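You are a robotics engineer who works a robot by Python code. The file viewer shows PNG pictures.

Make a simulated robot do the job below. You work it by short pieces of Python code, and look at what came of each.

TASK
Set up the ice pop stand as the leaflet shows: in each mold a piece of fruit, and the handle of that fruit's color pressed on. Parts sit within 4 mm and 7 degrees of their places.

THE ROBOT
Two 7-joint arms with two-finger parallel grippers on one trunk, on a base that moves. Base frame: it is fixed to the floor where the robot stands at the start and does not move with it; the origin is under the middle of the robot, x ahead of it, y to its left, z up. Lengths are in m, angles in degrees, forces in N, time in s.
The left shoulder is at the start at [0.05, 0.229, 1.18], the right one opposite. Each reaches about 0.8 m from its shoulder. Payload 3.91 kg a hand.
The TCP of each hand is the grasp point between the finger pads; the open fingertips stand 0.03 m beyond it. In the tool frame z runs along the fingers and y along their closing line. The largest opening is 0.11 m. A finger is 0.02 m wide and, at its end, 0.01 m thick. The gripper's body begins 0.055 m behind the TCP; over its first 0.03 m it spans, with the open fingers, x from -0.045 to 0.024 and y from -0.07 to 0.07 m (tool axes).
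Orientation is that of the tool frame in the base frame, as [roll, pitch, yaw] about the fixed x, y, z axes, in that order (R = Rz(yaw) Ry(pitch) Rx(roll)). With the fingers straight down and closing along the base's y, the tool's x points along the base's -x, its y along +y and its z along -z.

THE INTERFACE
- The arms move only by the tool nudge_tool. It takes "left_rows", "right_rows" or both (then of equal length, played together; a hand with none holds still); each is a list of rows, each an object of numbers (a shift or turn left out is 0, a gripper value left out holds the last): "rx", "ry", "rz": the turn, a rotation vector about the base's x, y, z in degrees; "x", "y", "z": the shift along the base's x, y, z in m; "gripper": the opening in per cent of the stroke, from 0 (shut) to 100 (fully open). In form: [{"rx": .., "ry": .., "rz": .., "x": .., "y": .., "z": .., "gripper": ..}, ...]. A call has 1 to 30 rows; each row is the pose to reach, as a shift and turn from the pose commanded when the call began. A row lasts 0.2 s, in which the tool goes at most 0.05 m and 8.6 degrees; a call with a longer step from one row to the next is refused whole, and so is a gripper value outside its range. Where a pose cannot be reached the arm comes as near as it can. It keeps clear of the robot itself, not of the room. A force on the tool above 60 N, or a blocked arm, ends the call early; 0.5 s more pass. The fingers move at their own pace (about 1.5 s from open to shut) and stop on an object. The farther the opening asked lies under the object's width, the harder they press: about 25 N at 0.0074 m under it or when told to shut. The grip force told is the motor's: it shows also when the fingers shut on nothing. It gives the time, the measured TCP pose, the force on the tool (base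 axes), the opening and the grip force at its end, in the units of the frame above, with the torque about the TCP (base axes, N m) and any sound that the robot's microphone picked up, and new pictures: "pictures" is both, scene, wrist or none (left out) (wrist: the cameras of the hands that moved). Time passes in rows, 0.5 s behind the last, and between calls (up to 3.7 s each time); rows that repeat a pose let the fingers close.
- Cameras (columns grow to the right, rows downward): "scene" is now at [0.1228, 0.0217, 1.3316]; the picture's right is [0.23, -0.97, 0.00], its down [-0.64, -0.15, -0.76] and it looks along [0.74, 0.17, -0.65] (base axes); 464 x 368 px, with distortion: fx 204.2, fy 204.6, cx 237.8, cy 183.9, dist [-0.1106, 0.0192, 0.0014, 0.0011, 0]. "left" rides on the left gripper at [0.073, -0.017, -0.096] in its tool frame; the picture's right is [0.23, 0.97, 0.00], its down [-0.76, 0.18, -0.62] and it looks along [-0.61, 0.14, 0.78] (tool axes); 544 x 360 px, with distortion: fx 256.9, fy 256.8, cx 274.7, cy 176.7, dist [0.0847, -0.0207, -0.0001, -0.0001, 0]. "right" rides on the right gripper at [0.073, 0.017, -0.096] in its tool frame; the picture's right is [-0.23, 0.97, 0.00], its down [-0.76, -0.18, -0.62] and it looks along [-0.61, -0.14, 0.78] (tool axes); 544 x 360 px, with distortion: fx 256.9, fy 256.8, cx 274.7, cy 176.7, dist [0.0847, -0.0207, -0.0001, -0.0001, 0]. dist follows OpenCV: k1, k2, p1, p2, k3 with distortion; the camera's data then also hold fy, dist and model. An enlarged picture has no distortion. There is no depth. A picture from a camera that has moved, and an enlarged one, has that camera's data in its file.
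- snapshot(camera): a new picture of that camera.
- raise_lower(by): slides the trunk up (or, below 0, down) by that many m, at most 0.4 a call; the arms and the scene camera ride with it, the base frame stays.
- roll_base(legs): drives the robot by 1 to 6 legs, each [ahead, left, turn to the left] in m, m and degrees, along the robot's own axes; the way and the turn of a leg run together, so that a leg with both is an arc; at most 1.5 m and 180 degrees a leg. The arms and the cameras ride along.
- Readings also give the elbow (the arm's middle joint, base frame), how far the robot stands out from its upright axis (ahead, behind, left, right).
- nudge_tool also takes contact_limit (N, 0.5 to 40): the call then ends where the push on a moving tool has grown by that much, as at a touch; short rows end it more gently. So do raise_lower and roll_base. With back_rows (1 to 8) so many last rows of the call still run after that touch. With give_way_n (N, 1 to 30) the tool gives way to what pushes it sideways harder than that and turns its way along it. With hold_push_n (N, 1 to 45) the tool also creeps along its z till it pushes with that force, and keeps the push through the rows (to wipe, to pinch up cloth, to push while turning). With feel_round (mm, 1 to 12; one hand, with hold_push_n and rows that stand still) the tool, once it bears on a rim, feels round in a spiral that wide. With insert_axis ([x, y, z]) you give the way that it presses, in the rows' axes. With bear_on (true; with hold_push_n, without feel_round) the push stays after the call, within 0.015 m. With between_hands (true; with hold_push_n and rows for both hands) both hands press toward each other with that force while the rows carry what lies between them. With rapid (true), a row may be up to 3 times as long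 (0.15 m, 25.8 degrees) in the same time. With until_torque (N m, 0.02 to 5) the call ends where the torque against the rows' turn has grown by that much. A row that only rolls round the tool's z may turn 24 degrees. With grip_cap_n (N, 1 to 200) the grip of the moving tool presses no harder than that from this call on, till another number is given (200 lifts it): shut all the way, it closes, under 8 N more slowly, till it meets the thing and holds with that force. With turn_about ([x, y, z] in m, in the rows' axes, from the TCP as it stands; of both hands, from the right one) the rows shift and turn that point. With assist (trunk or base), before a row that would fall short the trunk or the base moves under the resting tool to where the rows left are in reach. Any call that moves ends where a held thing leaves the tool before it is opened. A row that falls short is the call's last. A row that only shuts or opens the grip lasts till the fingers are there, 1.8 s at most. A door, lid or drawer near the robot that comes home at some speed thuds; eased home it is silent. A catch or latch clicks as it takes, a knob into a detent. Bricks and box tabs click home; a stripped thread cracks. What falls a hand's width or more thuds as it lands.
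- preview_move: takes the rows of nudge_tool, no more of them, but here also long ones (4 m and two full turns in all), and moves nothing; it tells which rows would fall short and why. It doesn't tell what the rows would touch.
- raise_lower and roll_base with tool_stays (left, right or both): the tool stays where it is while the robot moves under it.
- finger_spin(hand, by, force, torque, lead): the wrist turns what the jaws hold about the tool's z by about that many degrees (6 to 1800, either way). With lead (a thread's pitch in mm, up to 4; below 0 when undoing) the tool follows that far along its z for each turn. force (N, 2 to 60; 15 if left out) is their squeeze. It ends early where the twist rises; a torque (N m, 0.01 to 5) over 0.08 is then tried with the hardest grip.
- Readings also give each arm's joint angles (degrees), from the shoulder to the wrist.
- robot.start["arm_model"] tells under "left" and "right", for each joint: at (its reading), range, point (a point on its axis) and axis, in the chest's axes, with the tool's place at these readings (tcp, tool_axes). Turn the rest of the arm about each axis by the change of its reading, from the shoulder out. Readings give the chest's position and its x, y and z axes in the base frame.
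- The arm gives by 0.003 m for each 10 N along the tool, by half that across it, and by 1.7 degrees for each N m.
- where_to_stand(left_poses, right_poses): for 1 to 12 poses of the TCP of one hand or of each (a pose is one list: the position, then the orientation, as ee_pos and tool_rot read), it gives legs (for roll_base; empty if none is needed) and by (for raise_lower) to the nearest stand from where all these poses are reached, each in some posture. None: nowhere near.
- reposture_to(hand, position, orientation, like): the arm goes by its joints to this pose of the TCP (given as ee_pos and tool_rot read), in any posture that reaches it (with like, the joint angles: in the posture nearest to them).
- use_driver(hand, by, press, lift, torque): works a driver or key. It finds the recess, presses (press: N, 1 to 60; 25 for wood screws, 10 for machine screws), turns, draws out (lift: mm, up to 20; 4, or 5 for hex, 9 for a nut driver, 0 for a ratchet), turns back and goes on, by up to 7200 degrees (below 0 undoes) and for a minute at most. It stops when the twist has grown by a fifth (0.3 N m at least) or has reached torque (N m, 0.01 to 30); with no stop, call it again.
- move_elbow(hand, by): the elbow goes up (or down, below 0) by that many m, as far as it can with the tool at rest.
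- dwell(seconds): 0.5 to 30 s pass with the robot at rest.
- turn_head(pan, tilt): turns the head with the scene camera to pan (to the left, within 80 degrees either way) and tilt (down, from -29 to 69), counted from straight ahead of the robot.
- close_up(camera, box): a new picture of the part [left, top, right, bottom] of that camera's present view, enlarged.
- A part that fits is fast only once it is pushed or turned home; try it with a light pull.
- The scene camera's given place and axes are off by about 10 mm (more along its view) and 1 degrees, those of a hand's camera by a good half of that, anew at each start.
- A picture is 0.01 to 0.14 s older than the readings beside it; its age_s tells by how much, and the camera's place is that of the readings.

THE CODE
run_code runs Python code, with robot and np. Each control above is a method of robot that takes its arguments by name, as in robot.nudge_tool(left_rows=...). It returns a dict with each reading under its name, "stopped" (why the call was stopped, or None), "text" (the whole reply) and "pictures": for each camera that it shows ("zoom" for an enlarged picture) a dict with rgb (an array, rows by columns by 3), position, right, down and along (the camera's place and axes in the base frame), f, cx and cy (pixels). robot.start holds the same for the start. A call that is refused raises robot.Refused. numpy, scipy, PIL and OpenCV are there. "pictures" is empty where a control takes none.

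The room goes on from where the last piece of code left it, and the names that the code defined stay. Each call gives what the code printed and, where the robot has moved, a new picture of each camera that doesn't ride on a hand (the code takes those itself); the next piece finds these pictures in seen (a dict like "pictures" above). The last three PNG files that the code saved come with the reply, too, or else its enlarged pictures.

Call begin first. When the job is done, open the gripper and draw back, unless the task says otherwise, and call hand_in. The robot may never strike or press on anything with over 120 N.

Request:
begin()

```text
The code runs in /workdir/runs/start0.
clock: 0.0
left_ee_pos: [0.2302, 0.1726, 1.1324]
left_tool_rot: [-179.9, 0.0, 180.0]
left_ft_force: [-0.3, -0.3, -0.5]
left_ft_torque: [-0.01, -0.01, 0.01]
left_finger_gap: 0.1098
left_grasp_force: 0.0
left_joint angles: [103.1, 51.2, -63.9, 141.8, 124.6, -104.6, 97.1]
left_elbow: [0.2516, 0.4602, 1.2369]
right_ee_pos: [0.3605, -0.4138, 1.0442]
right_tool_rot: [180.0, 0.0, -179.9]
right_ft_force: [0.3, -0.3, 0.3]
right_ft_torque: [-0.03, -0.03, -0.02]
right_finger_gap: 0.1101
right_grasp_force: 0.0
right_joint angles: [74.3, 85.8, -63.4, 114.4, -86.5, 100.5, -151.4]
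right_elbow: [0.0896, -0.5364, 1.1761]
trunk travel left (down, up): [-0.4, 0.103]
robot x, y, heading: [-0.0004, 0.0004, -0.2]
stands out: [0.406, 0.295, 0.527, 0.598]
chest position: [-0.0001, 0.0007, 1.1802]
chest axes: [[1.0, 0.0, 0.0], [0.0, 1.0, 0.0], [0.0, 0.0, 1.0]]
head pan, tilt: [13.1, 40.8]
at 0 s; pictures: scene
```

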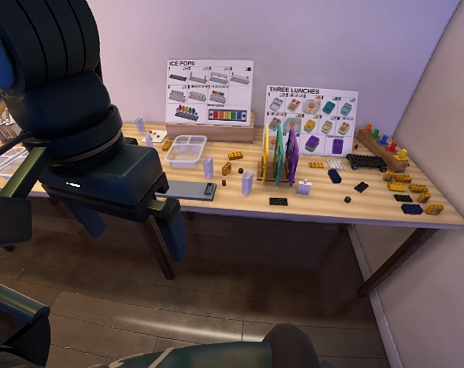

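```python
from PIL import Image
import json
print({k:(v if k not in('pictures','text') else '') for k,v in robot.start.items()})
def save(p,name):
    Image.fromarray(p['rgb']).save(name)
r=robot.close_up(camera='scene',box=[160,55,260,130]); print(r['text']); save(r['pictures']['zoom'],'a.png')
r=robot.close_up(camera='scene',box=[120,110,320,220]); save(r['pictures']['zoom'],'b.png')
r=robot.close_up(camera='scene',box=[290,110,464,230]); save(r['pictures']['zoom'],'c.png')
```

```text
{'stopped': None, 'text': '', 'clock': 0.0, 'left_ee_pos': [0.2302, 0.1726, 1.1324], 'left_tool_rot': [-179.9, 0.0, 180.0], 'left_ft_force': [-0.3, -0.3, -0.5], 'left_ft_torque': [-0.01, -0.01, 0.01], 'left_finger_gap': 0.1098, 'left_grasp_force': 0.0, 'left_joint angles': [103.1, 51.2, -63.9, 141.8, 124.6, -104.6, 97.1], 'left_elbow': [0.2516, 0.4602, 1.2369], 'right_ee_pos': [0.3605, -0.4138, 1.0442], 'right_tool_rot': [180.0, 0.0, -179.9], 'right_ft_force': [0.3, -0.3, 0.3], 'right_ft_torque': [-0.03, -0.03, -0.02], 'right_finger_gap': 0.1101, 'right_grasp_force': 0.0, 'right_joint angles': [74.3, 85.8, -63.4, 114.4, -86.5, 100.5, -151.4], 'right_elbow': [0.0896, -0.5364, 1.1761], 'trunk travel left (down, up)': [-0.4, 0.103], 'robot x, y, heading': [-0.0004, 0.0004, -0.2], 'stands out': [0.406, 0.295, 0.527, 0.598], 'chest position': [-0.0001, 0.0007, 1.1802], 'chest axes': [[1.0, 0.0, 0.0], [0.0, 1.0, 0.0], [0.0, 0.0, 1.0]], 'head pan, tilt': [13.1, 40.8], 'pictures': '', 'arm_model': {'left': {'at': [103.14, 51.22, -63.86, 141.79, 124.64, -104.56, 97.11], 'range': [[-66.0, 170.0], [-23.0, 147.0], [-147.0, 147.0], [2.0, 144.0], [-164.0, 164.0], [-115.0, 115.0], [-172.0, 172.0]], 'point': [[0.05, 0.1646, 0.0], [0.05, 0.229, 0.0], [0.1067, 0.3015, 0.0132], [0.2507, 0.4594, 0.0559], [0.2559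, 0.368, 0.0911], [0.2315, 0.1721, 0.1425], [0.2315, 0.1721, 0.0875]], 'axis': [[0.0, -1.0, 0.0], [-0.2273, 0.0, 0.9738], [-0.6099, -0.7796, -0.1424], [0.5385, -0.2759, -0.7962], [0.1195, 0.9603, -0.2519], [-0.9923, 0.1235, -0.0001], [0.0, 0.0006, 1.0]], 'slides': [False, False, False, False, False, False, False], 'tcp': [0.2315, 0.172, -0.0475], 'tool_axes': [[-1.0, -0.0003, 0.0], [-0.0003, 1.0, -0.0006], [0.0, -0.0006, -1.0]]}, 'right': {'at': [74.32, 85.82, -63.37, 114.35, -86.48, 100.47, -151.4], 'range': [[-66.0, 170.0], [-23.0, 147.0], [-147.0, 147.0], [2.0, 144.0], [-164.0, 164.0], [-115.0, 115.0], [-172.0, 172.0]], 'point': [[0.05, -0.1646, 0.0], [0.05, -0.229, 0.0], [0.0565, -0.3218, -0.0018], [0.0914, -0.5369, -0.0023], [0.1836, -0.5093, 0.0164], [0.3597, -0.4133, 0.0534], [0.3597, -0.4133, -0.0016]], 'axis': [[0.0, -1.0, 0.0], [-0.2702, 0.0, -0.9628], [0.0702, -0.9973, -0.0197], [-0.1888, -0.0327, 0.9815], [0.8634, 0.4707, 0.1818], [-0.4786, 0.878, -0.0002], [0.0001, -0.0002, -1.0]], 'slides': [False, False, False, False, False, False, False], 'tcp': [0.3598, -0.4133, -0.1366], 'tool_axes': [[-1.0, 0.0002, -0.0001], [0.0002, 1.0, -0.0002], [0.0001, -0.0002, -1.0]]}}}
4.36 times; it has an f, cx and cy of its own
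at 0 s; pictures: a.png, b.png, c.png
```

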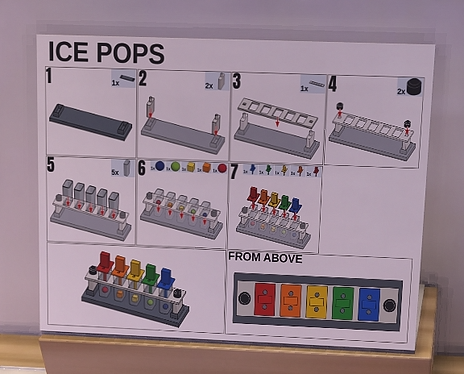

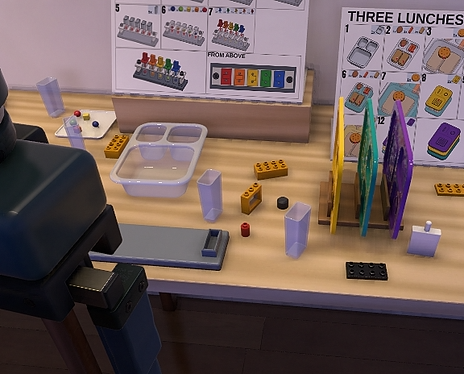

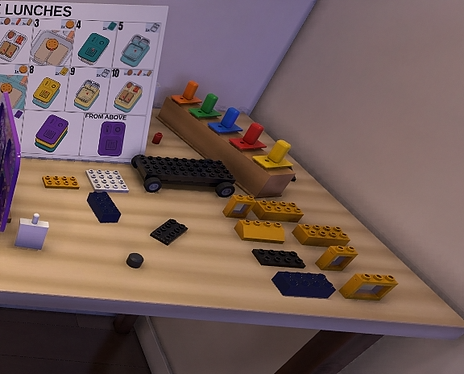

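```python
def zoom(cam,box,name,scale=2):
    r=robot.close_up(camera=cam,box=box); p=r['pictures']['zoom']
    im=Image.fromarray(p['rgb']); 
    if scale!=1: im=im.resize((int(im.width*scale),int(im.height*scale)),Image.LANCZOS)
    im.save(name); return p
p=zoom('scene',[165,66,215,106],'a.png')
p=zoom('scene',[205,68,258,108],'b.png')
p=zoom('scene',[165,96,255,128],'c.png')
print(p.keys(), p['rgb'].shape)
```

```text
dict_keys(['position', 'right', 'down', 'along', 'f', 'cx', 'cy', 'age_s', 'rgb']) (374, 464, 3)
at 0 s; pictures: a.png, b.png, c.png
```

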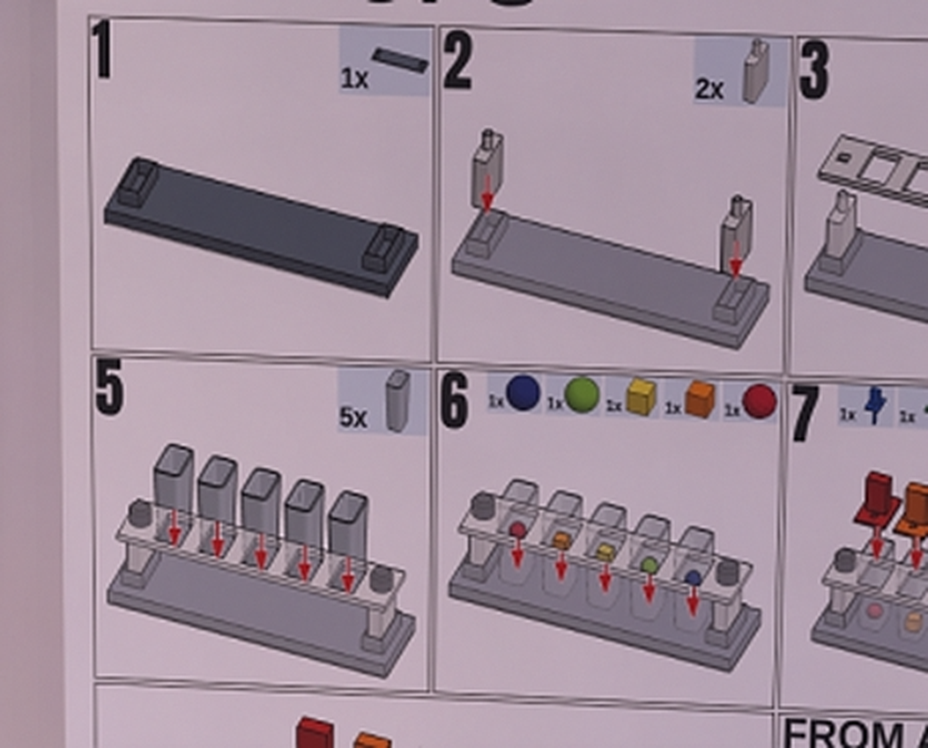

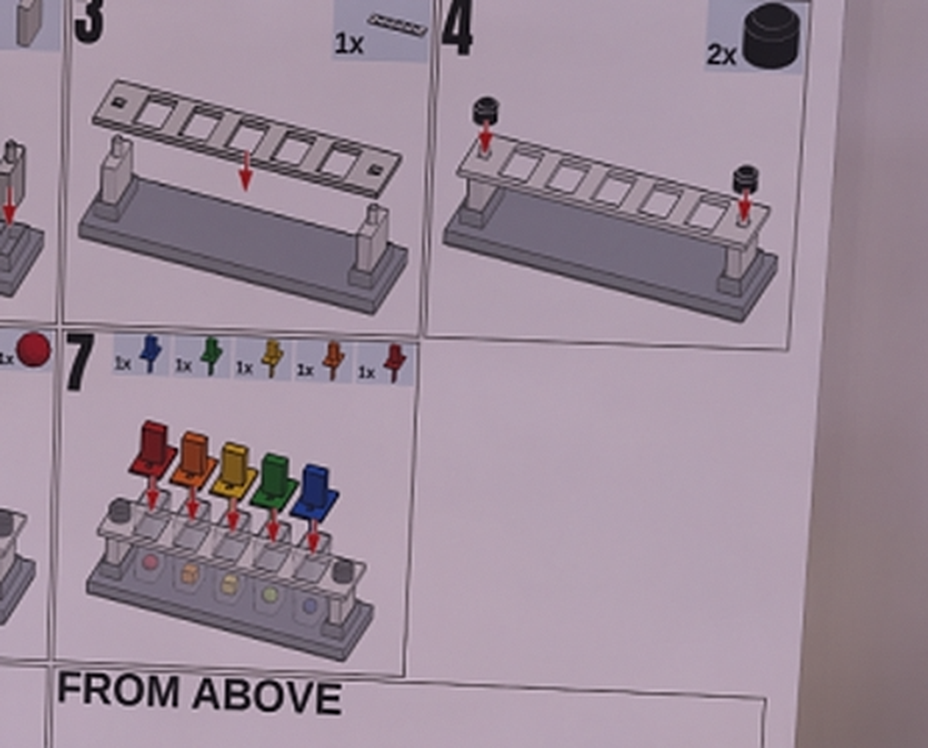

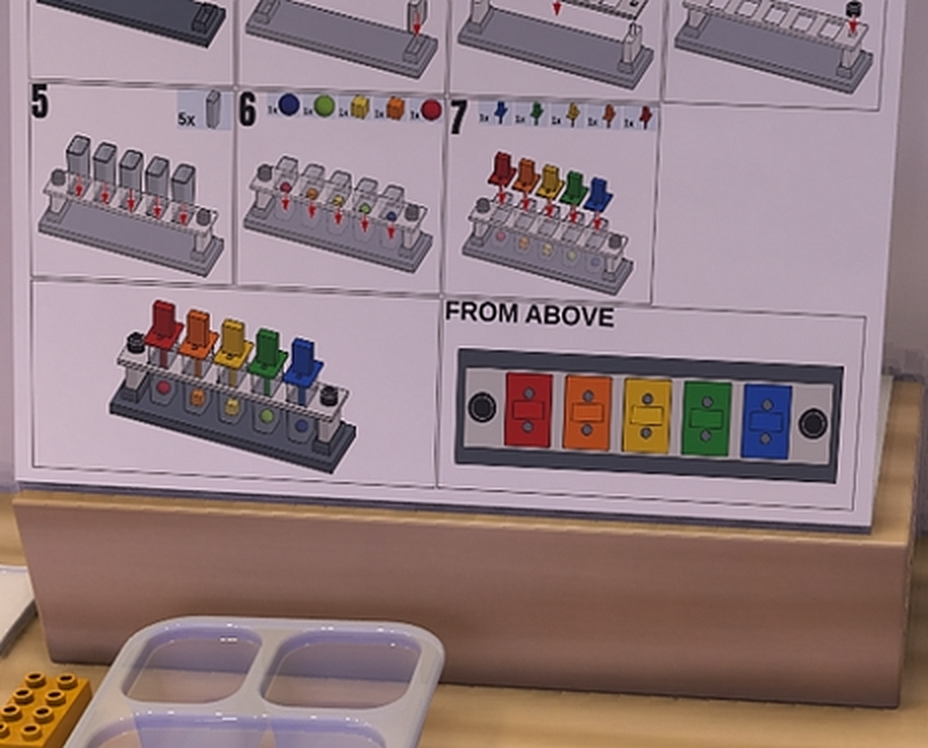

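```python
import cv2
from scipy.spatial.transform import Rotation as Rot
def lin_rows(d,step=0.04,rot=(0,0,0),g=None,rstep=7.5):
    d=np.array(d,float); rot=np.array(rot,float)
    n=int(max(1,np.ceil(np.linalg.norm(d)/step),np.ceil(np.linalg.norm(rot)/rstep)))
    rows=[]
    for i in range(1,n+1):
        a=i/n
        row=dict(x=float(d[0]*a),y=float(d[1]*a),z=float(d[2]*a),rx=float(rot[0]*a),ry=float(rot[1]*a),rz=float(rot[2]*a))
        if g is not None: row['gripper']=g
        rows.append(row)
    return rows
rows=lin_rows([0.05,0.30,-0.06])
print(robot.preview_move(left_rows=rows)['text'])
r=robot.nudge_tool(left_rows=rows); print(r['text'])
r=robot.turn_head(pan=35,tilt=40); print(r['text'])
p=r['pictures']['scene']; print({k:v for k,v in p.items() if k!='rgb'})
Image.fromarray(p['rgb']).resize((928,736),Image.LANCZOS).save('a.png')
```

```text
every row is in reach
clock: 2.7
left_ee_pos: [0.2853, 0.472, 1.0703]
left_tool_rot: [-179.9, 0.0, 180.0]
left_ft_force: [-0.4, 0.5, -0.6]
left_ft_torque: [0.03, -0.03, -0.03]
left_finger_gap: 0.1098
left_grasp_force: 0.1
left_joint angles: [84.3, 103.0, -68.7, 118.2, 98.7, -103.1, 16.5]
left_elbow: [-0.0043, 0.5355, 1.1884]
right_ee_pos: [0.3605, -0.4138, 1.0442]
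right_tool_rot: [180.0, 0.0, -179.9]
right_ft_force: [-0.5, 1.0, 0.5]
right_ft_torque: [0.01, -0.01, 0.0]
right_finger_gap: 0.1101
right_grasp_force: 0.1
right_joint angles: [74.8, 85.7, -63.5, 114.3, -86.3, 100.8, -151.4]
right_elbow: [0.0895, -0.5385, 1.1783]
left joints allow a turn about the tool's z of: [180.0, -150.0]
trunk travel left (down, up): [-0.4, 0.103]
robot x, y, heading: [-0.0004, 0.0004, -0.2]
stands out: [0.406, 0.295, 0.593, 0.598]
chest position: [-0.0008, -0.0001, 1.1778]
chest axes: [[1.0, 0.0, 0.0], [0.0, 1.0, 0.0], [0.0, 0.0, 1.0]]
head pan, tilt: [13.1, 40.8]
clock: 4.0
left_ee_pos: [0.2853, 0.472, 1.0702]
left_tool_rot: [-179.9, 0.0, 180.0]
left_ft_force: [0.7, -0.3, 0.1]
left_ft_torque: [-0.01, -0.01, 0.01]
left_finger_gap: 0.1098
left_grasp_force: 0.0
left_joint angles: [84.2, 103.0, -68.7, 118.2, 98.7, -103.1, 16.5]
left_elbow: [0.0009, 0.5372, 1.1906]
right_ee_pos: [0.3605, -0.4138, 1.0442]
right_tool_rot: [180.0, 0.0, -179.9]
right_ft_force: [-0.5, 0.2, 0.5]
right_ft_torque: [-0.02, 0.01, 0.01]
right_finger_gap: 0.1101
right_grasp_force: 0.2
right_joint angles: [74.8, 85.7, -63.5, 114.3, -86.3, 100.8, -151.4]
right_elbow: [0.0895, -0.5385, 1.1783]
trunk travel left (down, up): [-0.4, 0.103]
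robot x, y, heading: [-0.0004, 0.0004, -0.2]
stands out: [0.406, 0.295, 0.593, 0.598]
chest position: [-0.0008, -0.0001, 1.1778]
chest axes: [[1.0, 0.0, 0.0], [0.0, 1.0, 0.0], [0.0, 0.0, 1.0]]
head pan, tilt: [35.1, 40.0]
{'position': array([0.1084, 0.0555, 1.3307]), 'right': array([ 0.5747, -0.8183,  0.    ]), 'down': array([-0.5259, -0.3694, -0.7661]), 'along': array([ 0.627 ,  0.4403, -0.6427]), 'f': 204.2, 'cx': 237.8, 'cy': 183.9, 'fy': 204.6, 'dist': array([-0.1106,  0.0192,  0.0014,  0.0011,  0.    ]), 'model': 'radial', 'age_s': 0.033}
at 4 s; pictures: scene, a.png
```

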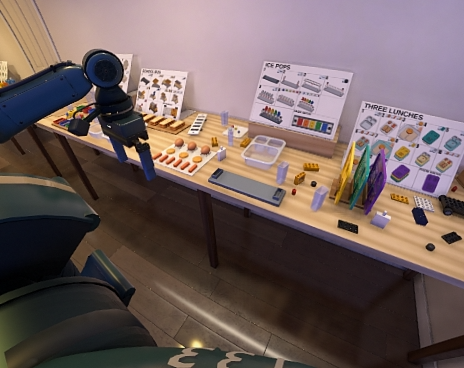

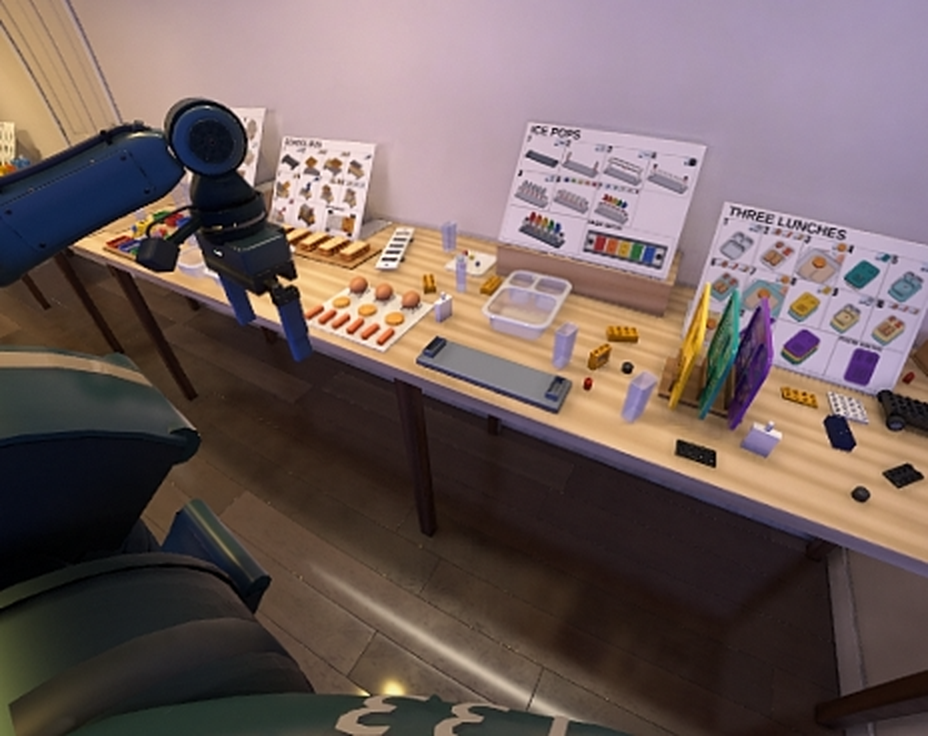

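```python
p=zoom('scene',[170,95,260,165],'a.png')
p=zoom('scene',[240,140,350,225],'b.png')
p=zoom('scene',[130,95,220,175],'c.png')
```

```text
at 4 s; pictures: a.png, b.png, c.png
```

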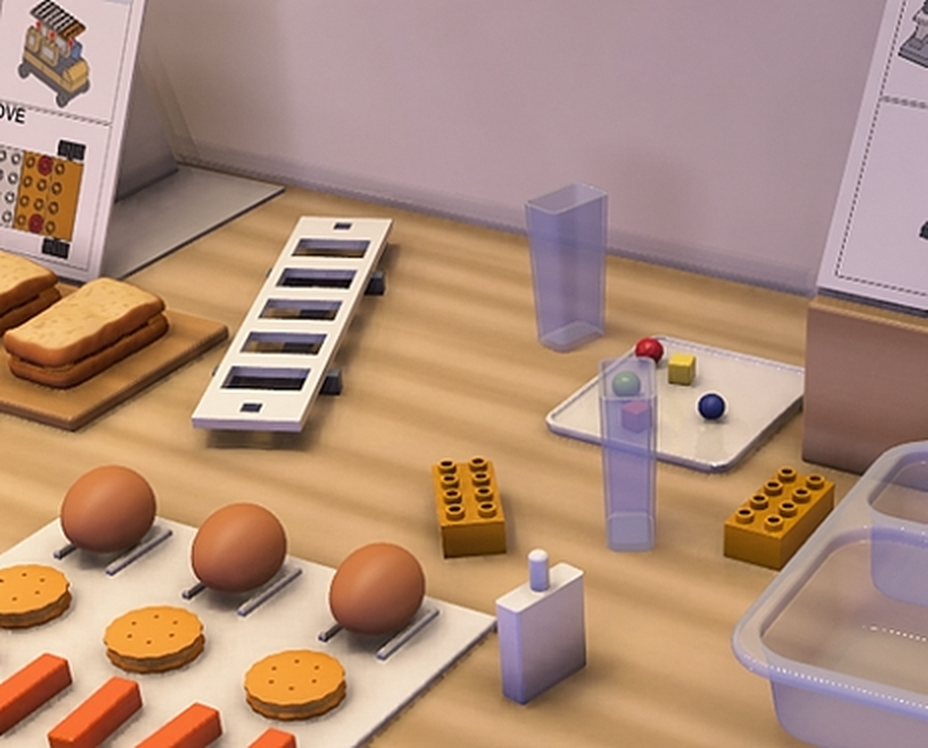

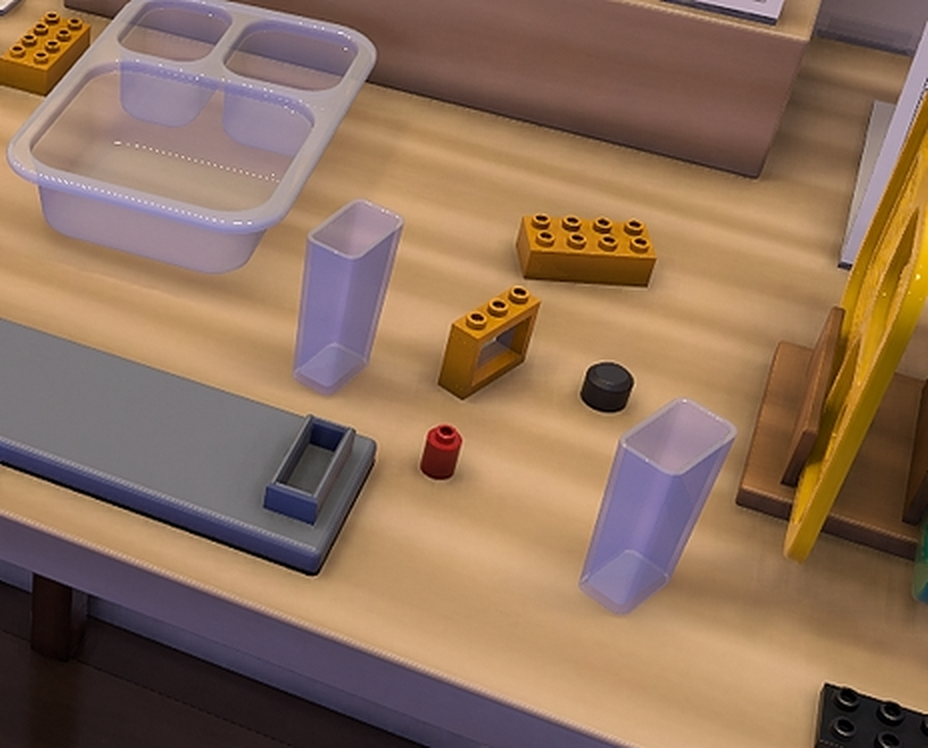

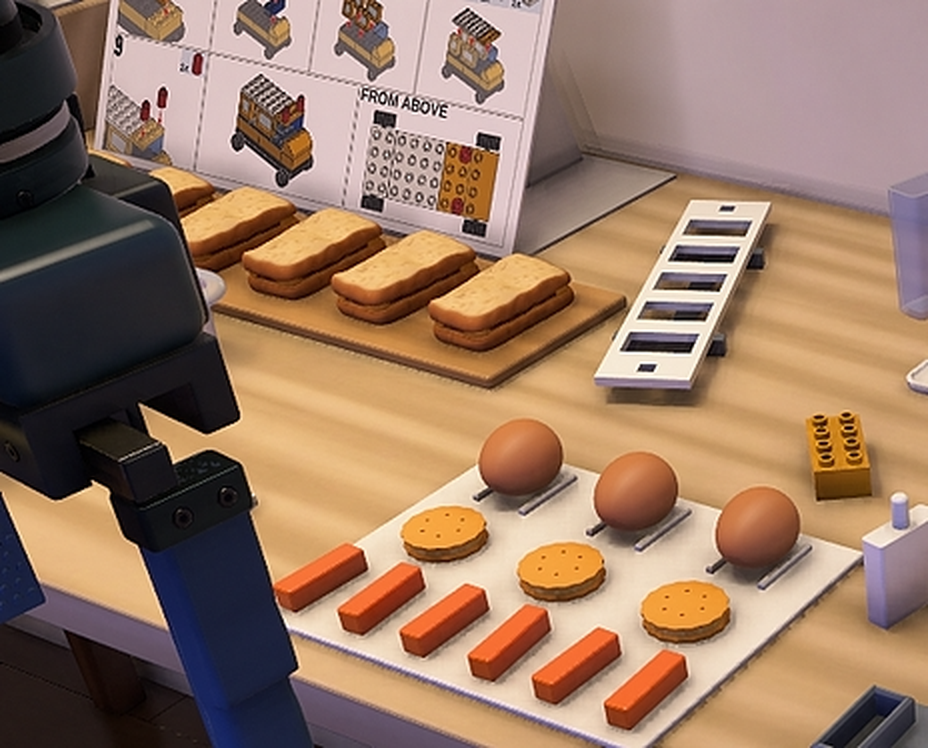

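```python
S1=r['pictures']['scene']
p=zoom('scene',[30,80,130,160],'a.png')
p=zoom('scene',[320,130,464,250],'b.png')
r=robot.turn_head(pan=-15,tilt=40)
S2=r['pictures']['scene']
Image.fromarray(S2['rgb']).resize((928,736),Image.LANCZOS).save('c.png')
```

```text
at 6 s; pictures: scene, a.png, b.png, c.png
```

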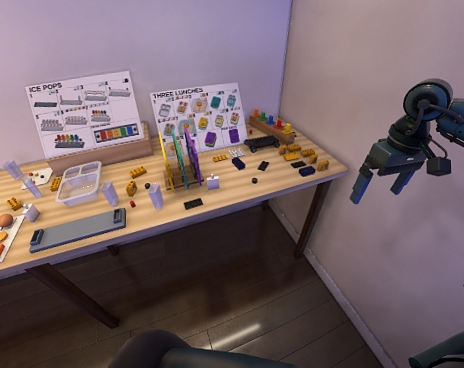

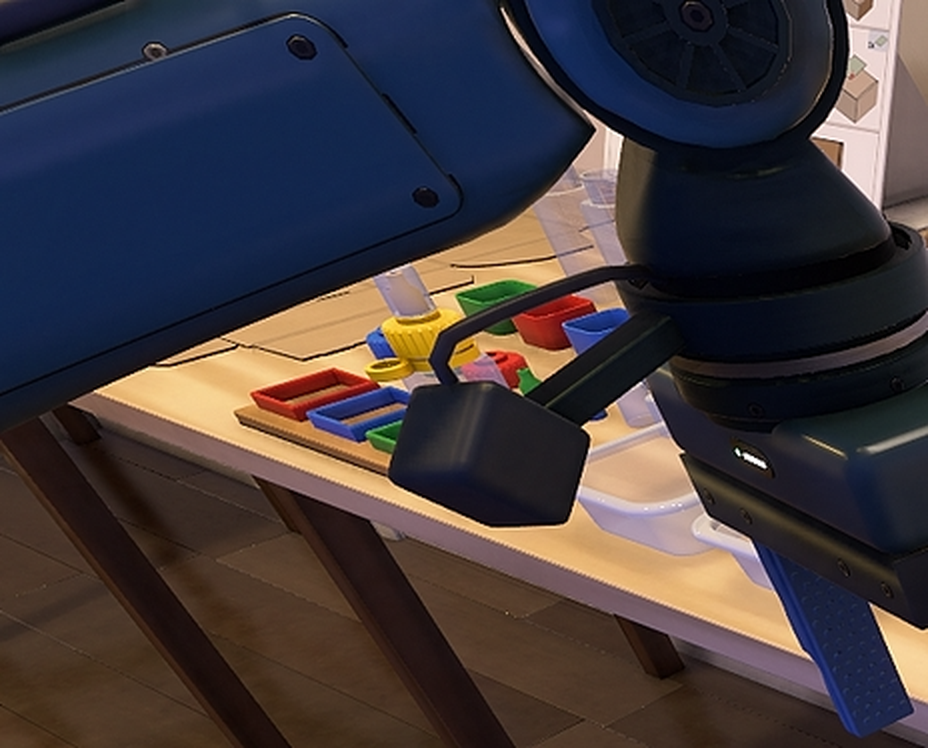

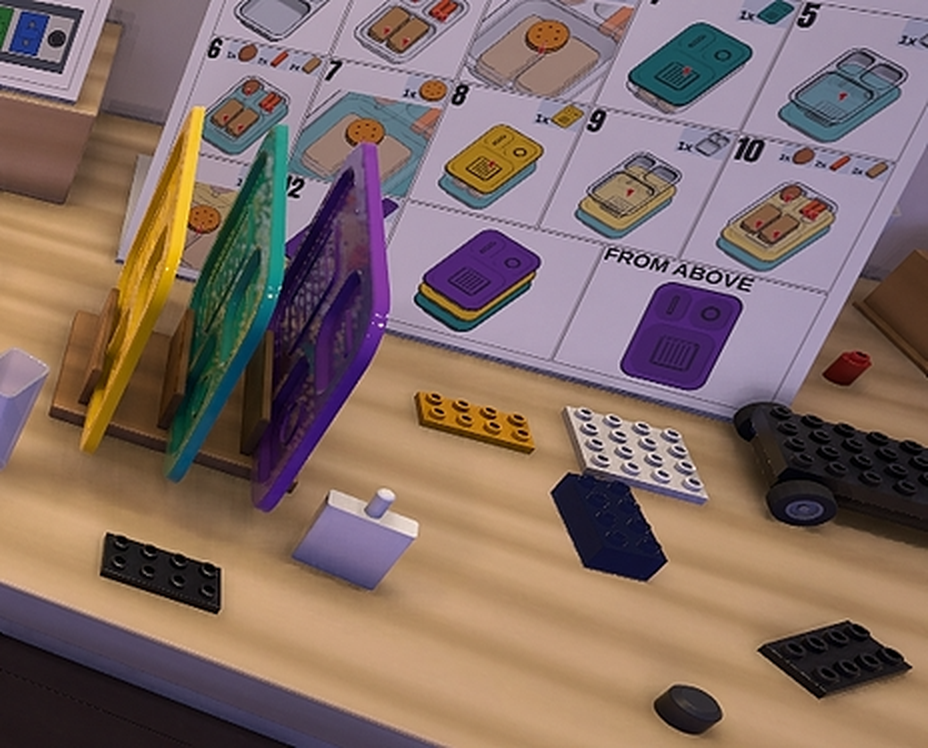

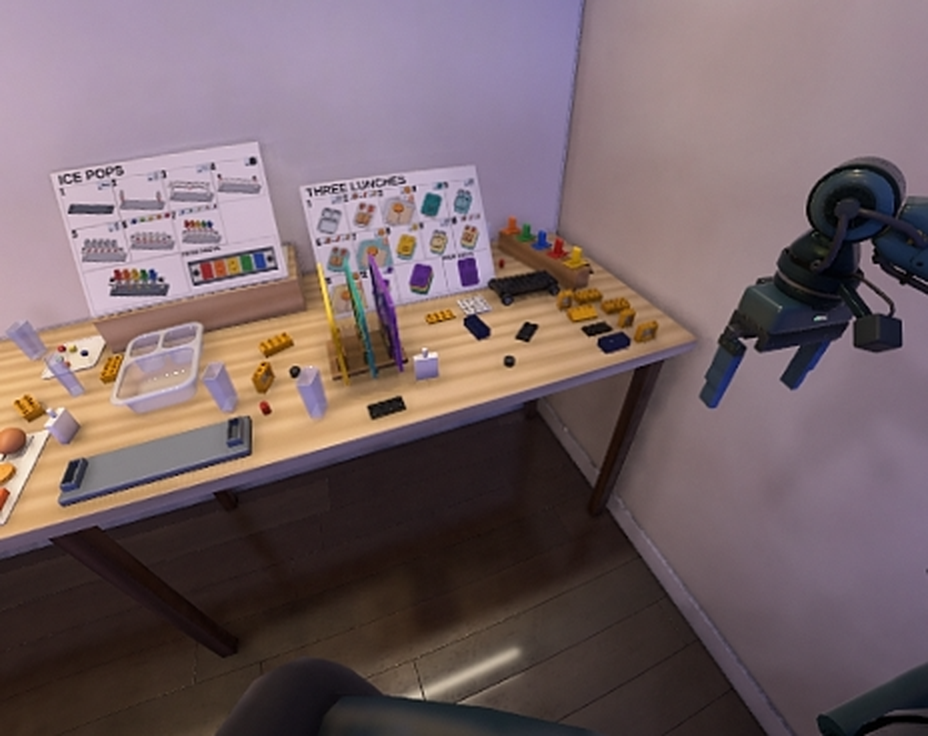

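```python
def K(p):
    return np.array([[p['f'],0,p['cx']],[0,p.get('fy',p['f']),p['cy']],[0,0,1.]])
def ray(p,u,v):
    d=p.get('dist',None)
    if d is not None:
        xy=cv2.undistortPointsIter(np.array([[[u,v]]],float),K(p),np.array(d,float),None,None,(cv2.TERM_CRITERIA_COUNT|cv2.TERM_CRITERIA_EPS,100,1e-9))[0,0]
    else:
        xy=np.array([(u-p['cx'])/p['f'],(v-p['cy'])/p.get('fy',p['f'])])
    w=xy[0]*np.array(p['right'])+xy[1]*np.array(p['down'])+np.array(p['along'])
    return np.array(p['position'],float),w/np.linalg.norm(w)
def onz(p,u,v,z):
    o,w=ray(p,u,v); return o+w*(z-o[2])/w[2]
def proj(p,X):
    X=np.atleast_2d(np.array(X,float))-np.array(p['position'])
    c=np.stack([X@p['right'],X@p['down'],X@p['along']],1)
    d=p.get('dist',None)
    uv,_=cv2.projectPoints(c,np.zeros(3),np.zeros(3),K(p),np.array(d,float) if d is not None else np.zeros(5))
    return uv[:,0]
def tri(obs):
    A=np.zeros((3,3));b=np.zeros(3);rs=[]
    for p,u,v in obs:
        o,w=ray(p,u,v);M=np.eye(3)-np.outer(w,w);A+=M;b+=M@o;rs.append((o,M))
    X=np.linalg.solve(A,b)
    return X,[round(float(np.linalg.norm(M@(X-o)))*1000,1) for o,M in rs]
def big(p,name,s=2):
    im=Image.fromarray(p['rgb']); im.resize((int(im.width*s),int(im.height*s)),Image.LANCZOS).save(name)
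def snap(cam,name=None,s=2):
    p=robot.snapshot(camera=cam)['pictures'][cam]
    if name: big(p,name,s)
    return p
np.set_printoptions(precision=4,suppress=True,linewidth=160)
L0=snap('left','a.png');R0=snap('right','b.png')
for z in(0.7,0.75,0.8):
    print(z,[onz(S2,u/2,v/2,z)[:2] for u,v in[(697,340),(100,522),(560,245),(600,515)]])
print(onz(S2,300,258,0),onz(S2,375,340,0),onz(S2,117,327,0))
```

```text
0.7 [array([ 0.809, -0.828]), array([0.6092, 0.5448]), array([ 1.473 , -0.7184]), array([ 0.4173, -0.323 ])]
0.75 [array([ 0.7546, -0.7644]), array([0.5707, 0.4997]), array([ 1.366 , -0.6634]), array([ 0.394 , -0.2994])]
0.8 [array([ 0.7002, -0.7007]), array([0.5321, 0.4545]), array([ 1.2589, -0.6084]), array([ 0.3706, -0.2757])]
[ 0.7407 -0.6522  0.    ] [ 0.1415 -0.8275  0.    ] [0.5881 0.5812 0.    ]
at 6 s; pictures: a.png, b.png
```

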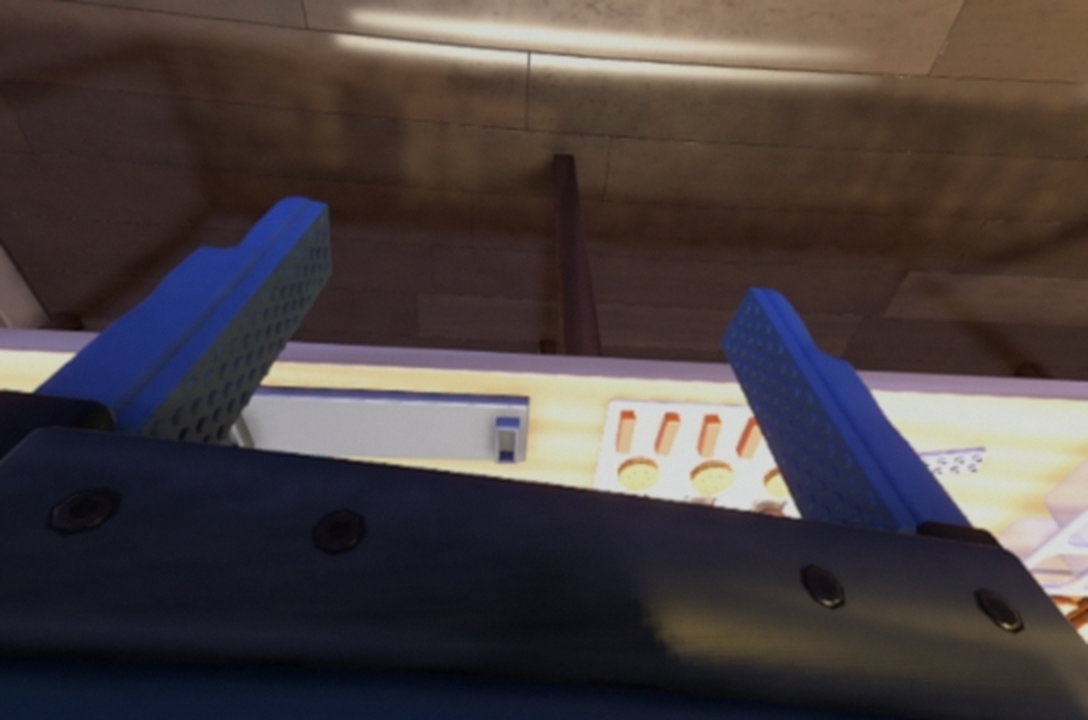

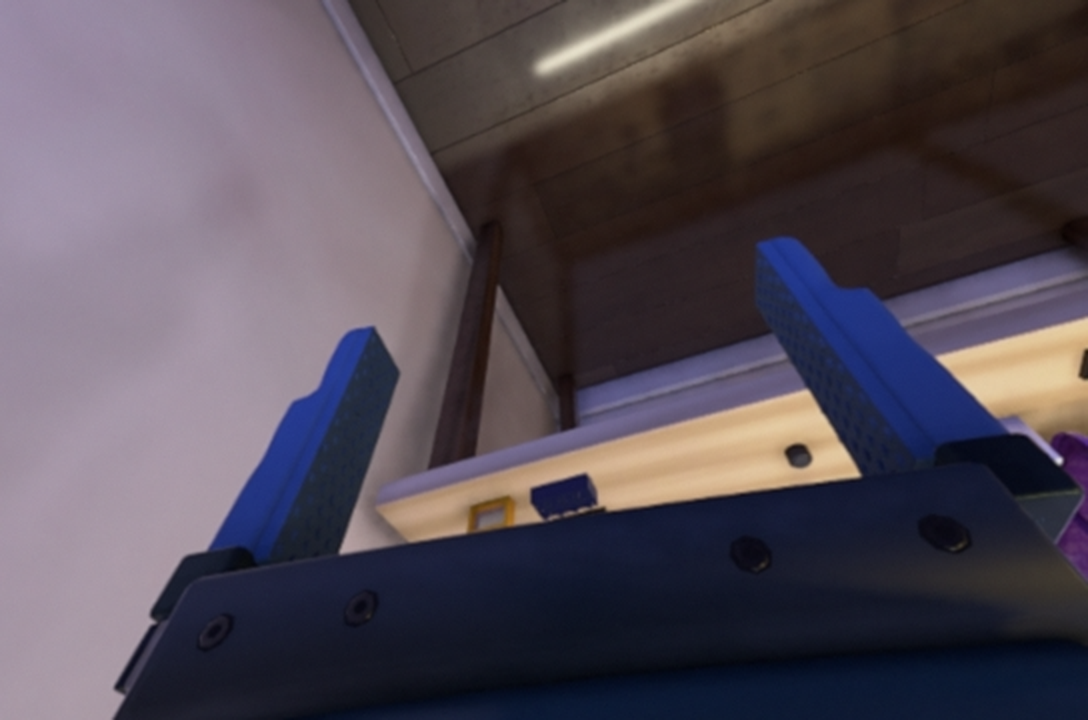

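```python
print(tri([(S2,509/2,361/2),(R0,797/2,455/2)]))
print(tri([(S2,697/2,340/2),(R0,376/2,507/2)]))
print(tri([(S1,416/2,362/2),(L0,528/2,402/2)]))
print(tri([(S1,385/2,349/2),(L0,610/2,400/2)]))
```

```text
(array([ 0.7208, -0.2537,  0.8103]), [3.1, 3.1])
(array([ 0.6576, -0.6499,  0.8425]), [2.6, 2.6])
(array([0.552 , 0.5132, 0.8167]), [3.2, 3.2])
(array([0.5382, 0.5893, 0.818 ]), [8.9, 8.9])
at 6 s; pictures: none, as the robot has not moved
```

```python
ZT=0.81
def ortho(p,x0,x1,y0,y1,z,res=0.001,name=None,grid=0.1):
    # image: up=+x, left=+y
    xs=np.arange(x1,x0,-res);ys=np.arange(y1,y0,-res)
    Y,X=np.meshgrid(ys,xs)
    P=np.stack([X.ravel(),Y.ravel(),np.full(X.size,z)],1)-np.array(p['position'])
    c=np.stack([P@p['right'],P@p['down'],P@p['along']],1)
    a=c[:,0]/c[:,2];b=c[:,1]/c[:,2];r2=a*a+b*b
    d=p.get('dist',None)
    if d is not None:
        k=1+d[0]*r2+d[1]*r2*r2+d[4]*r2**3
        a,b=a*k+2*d[2]*a*b+d[3]*(r2+2*a*a),b*k+d[2]*(r2+2*b*b)+2*d[3]*a*b
    u=a*p['f']+p['cx'];v=b*p.get('fy',p['f'])+p['cy']
    bad=(c[:,2]<=0)|(r2>3.5);u[bad]=-9;v[bad]=-9
    im=cv2.remap(p['rgb'],u.reshape(X.shape).astype('f4'),v.reshape(X.shape).astype('f4'),cv2.INTER_CUBIC)
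    im=np.ascontiguousarray(im)
    if grid:
        for x in np.arange(np.ceil(x0/grid-1e-6)*grid,x1,grid):
            r_=int(round((x1-x)/res)); ov=im.copy(); cv2.line(ov,(0,r_),(im.shape[1],r_),(0,255,0),1); im=cv2.addWeighted(ov,.35,im,.65,0); cv2.putText(im,'%.3g'%x,(2,r_-2),0,0.4,(0,255,0),1)
        for y in np.arange(np.ceil(y0/grid-1e-6)*grid,y1,grid):
            c_=int(round((y1-y)/res)); ov=im.copy(); cv2.line(ov,(c_,0),(c_,im.shape[0]),(0,255,0),1); im=cv2.addWeighted(ov,.35,im,.65,0); cv2.putText(im,'%.3g'%y,(c_+2,12),0,0.4,(0,255,0),1)
    if name: Image.fromarray(im).save(name)
    return im
ortho(S1,0.3,1.4,-0.4,2.2,ZT,0.002,'a.png');ortho(S2,0.3,1.4,-1.0,0.7,ZT,0.0015,'b.png')
```

```text
at 6 s; pictures: a.png, b.png
```

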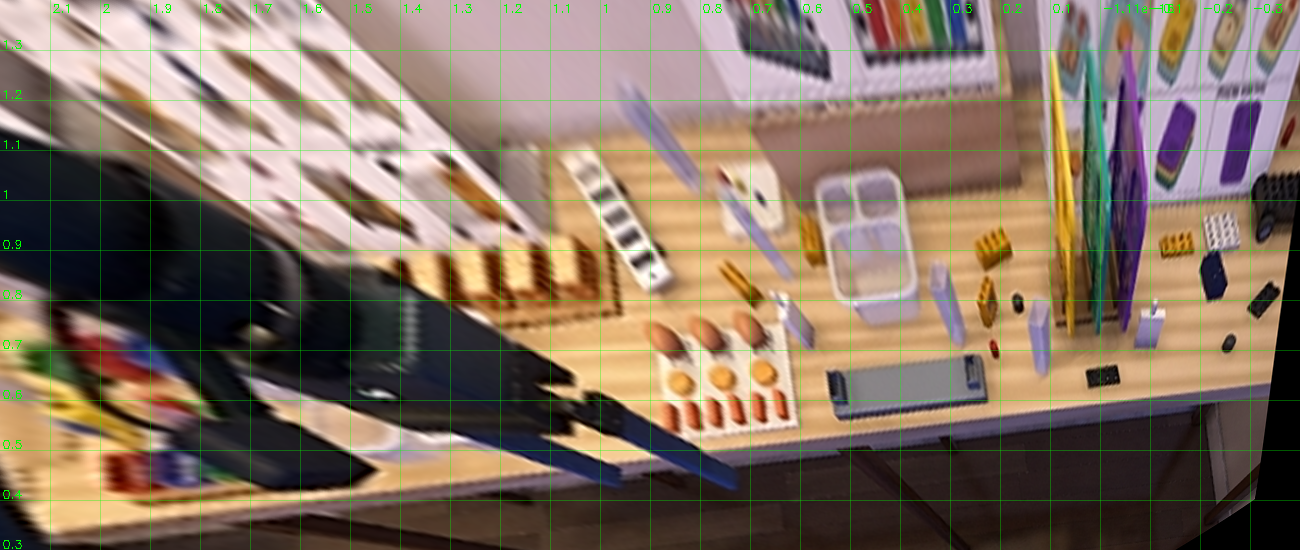

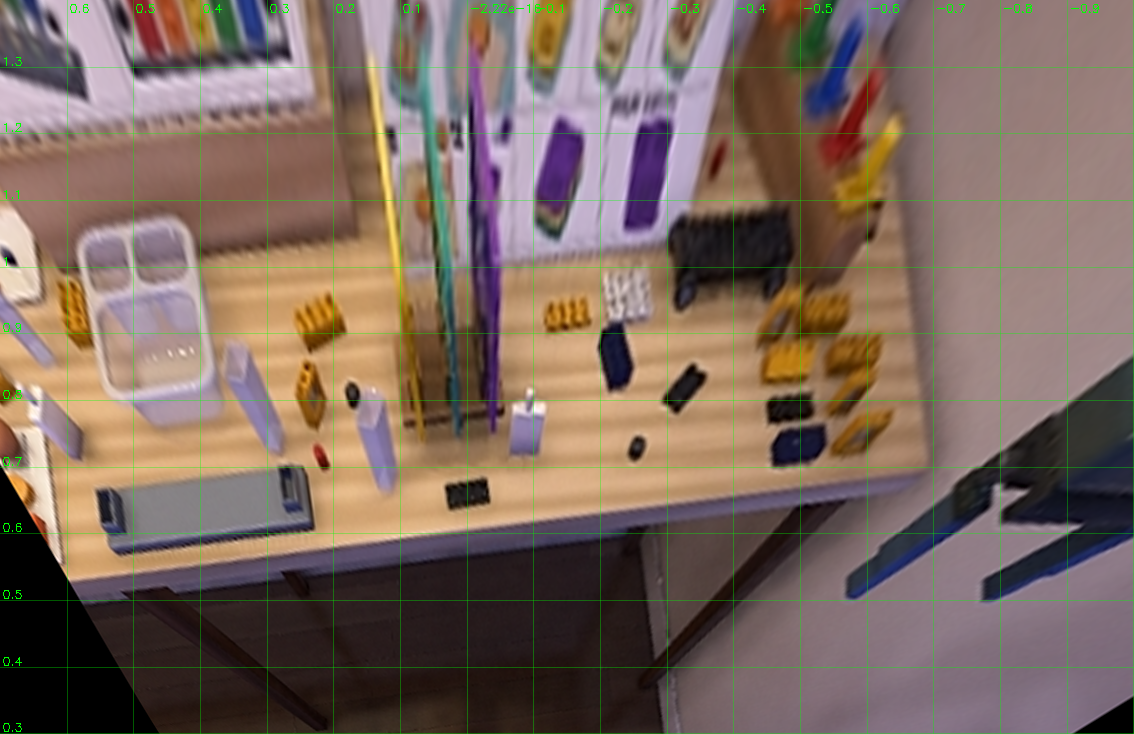

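```python
r=robot.turn_head(pan=80,tilt=50); big(r['pictures']['scene'],'a.png')
r=robot.turn_head(pan=0,tilt=69); big(r['pictures']['scene'],'b.png')
```

```text
at 10 s; pictures: scene, a.png, b.png
```

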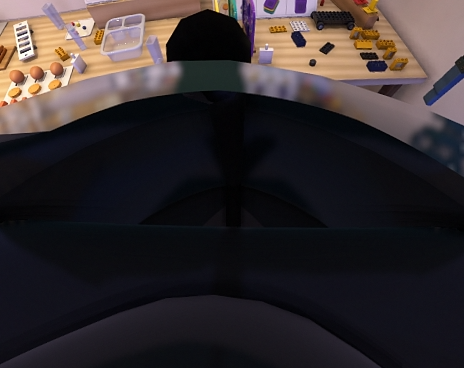

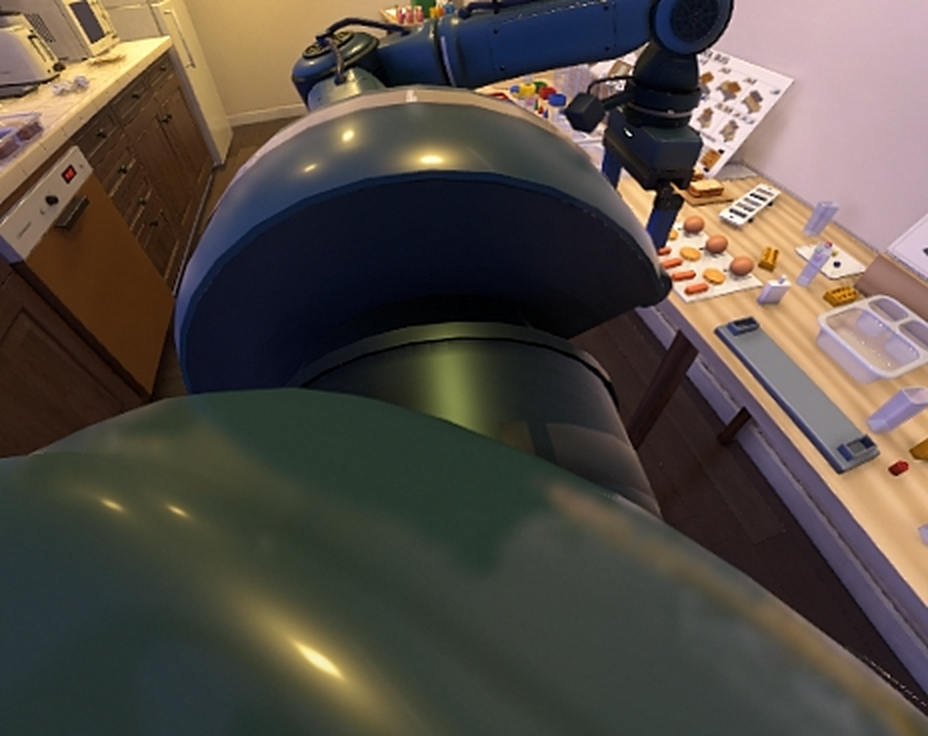

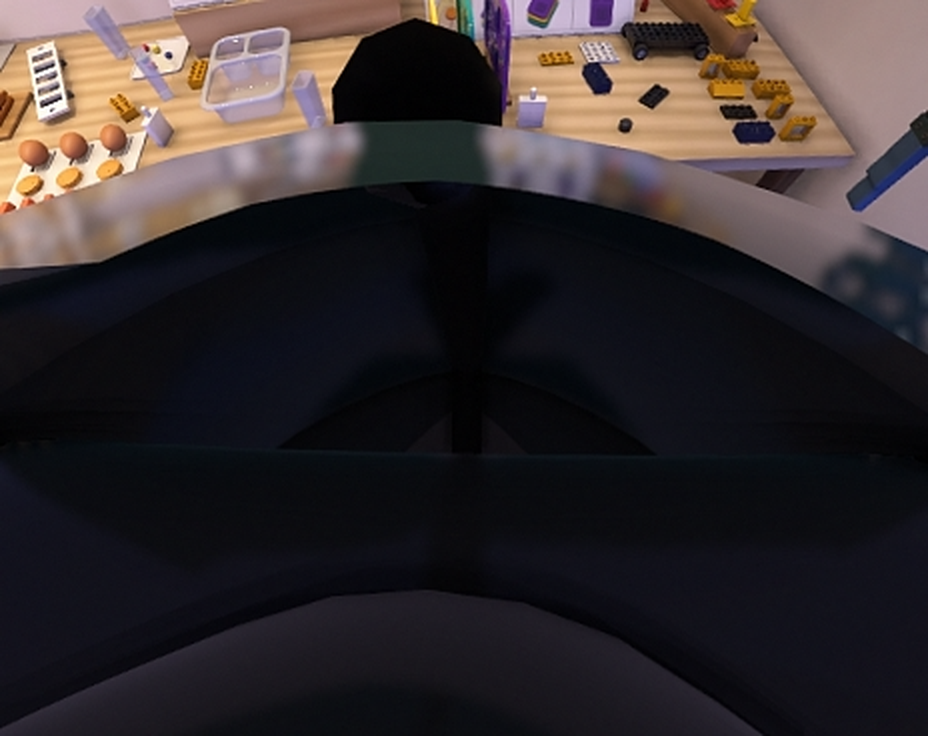

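```python
robot.turn_head(pan=0,tilt=40)
r=robot.roll_base(legs=[[0,0.15,0],[0,0,7.3],[0.03,0.75,0]]); print(r['text'])
S3=r['pictures']['scene']; big(S3,'a.png')
r=robot.turn_head(pan=25,tilt=40); S4=r['pictures']['scene']; big(S4,'b.png')
```

```text
clock: 20.2
left_ee_pos: [0.1526, 1.4139, 1.0708]
left_tool_rot: [180.0, 0.0, -172.5]
left_ft_force: [-0.3, -0.1, 0.8]
left_ft_torque: [0.03, 0.02, -0.02]
left_finger_gap: 0.1098
left_grasp_force: 0.0
left_joint angles: [84.2, 103.0, -68.7, 118.2, 98.7, -103.1, 16.5]
left_elbow: [-0.1396, 1.4361, 1.1898]
right_ee_pos: [0.3425, 0.5459, 1.0428]
right_tool_rot: [-179.9, 0.0, -172.7]
right_ft_force: [0.2, -0.2, 0.6]
right_ft_torque: [-0.01, 0.02, 0.02]
right_finger_gap: 0.1101
right_grasp_force: 0.0
right_joint angles: [74.8, 85.7, -63.5, 114.3, -86.3, 100.8, -151.4]
right_elbow: [0.0939, 0.3899, 1.1753]
trunk travel left (down, up): [-0.398, 0.105]
robot x, y, heading: [-0.0687, 0.9077, 7.3]
stands out: [0.406, 0.295, 0.593, 0.598]
chest position: [-0.0682, 0.9097, 1.1781]
chest axes: [[0.9916, 0.1295, -0.0002], [-0.1295, 0.9916, -0.0003], [0.0002, 0.0003, 1.0]]
head pan, tilt: [0.0, 40.0]
at 22 s; pictures: scene, a.png, b.png
```

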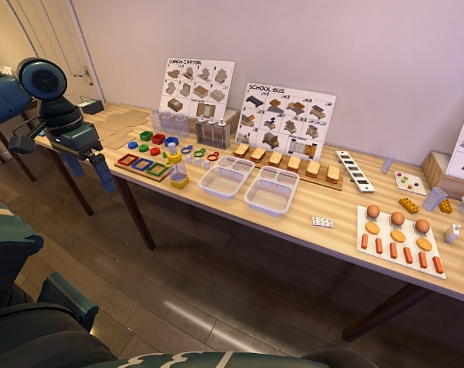

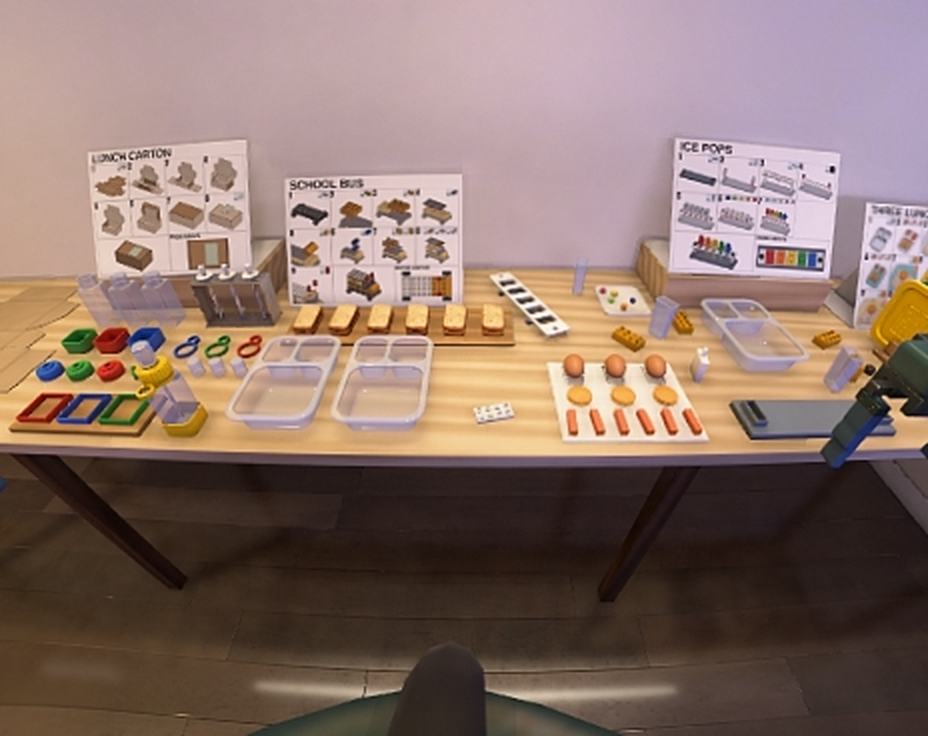

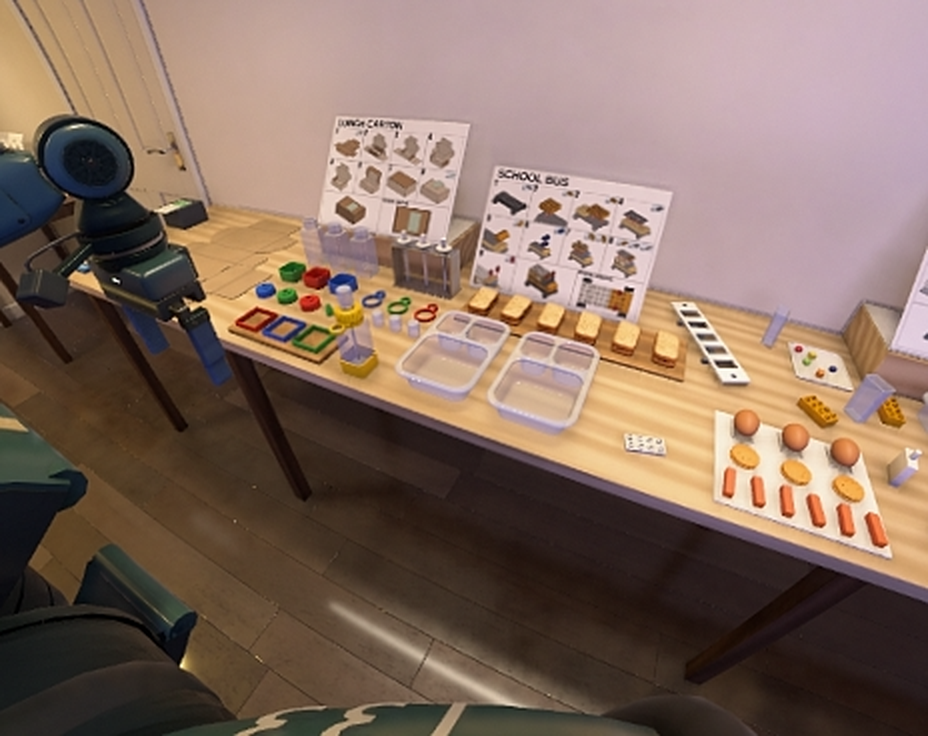

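```python
p=zoom('scene',[110,95,250,200],'a.png')
r=robot.turn_head(pan=-25,tilt=35); S5=r['pictures']['scene']; big(S5,'b.png')
p=zoom('scene',[150,120,290,220],'c.png')
```

```text
at 23 s; pictures: scene, a.png, b.png, c.png
```

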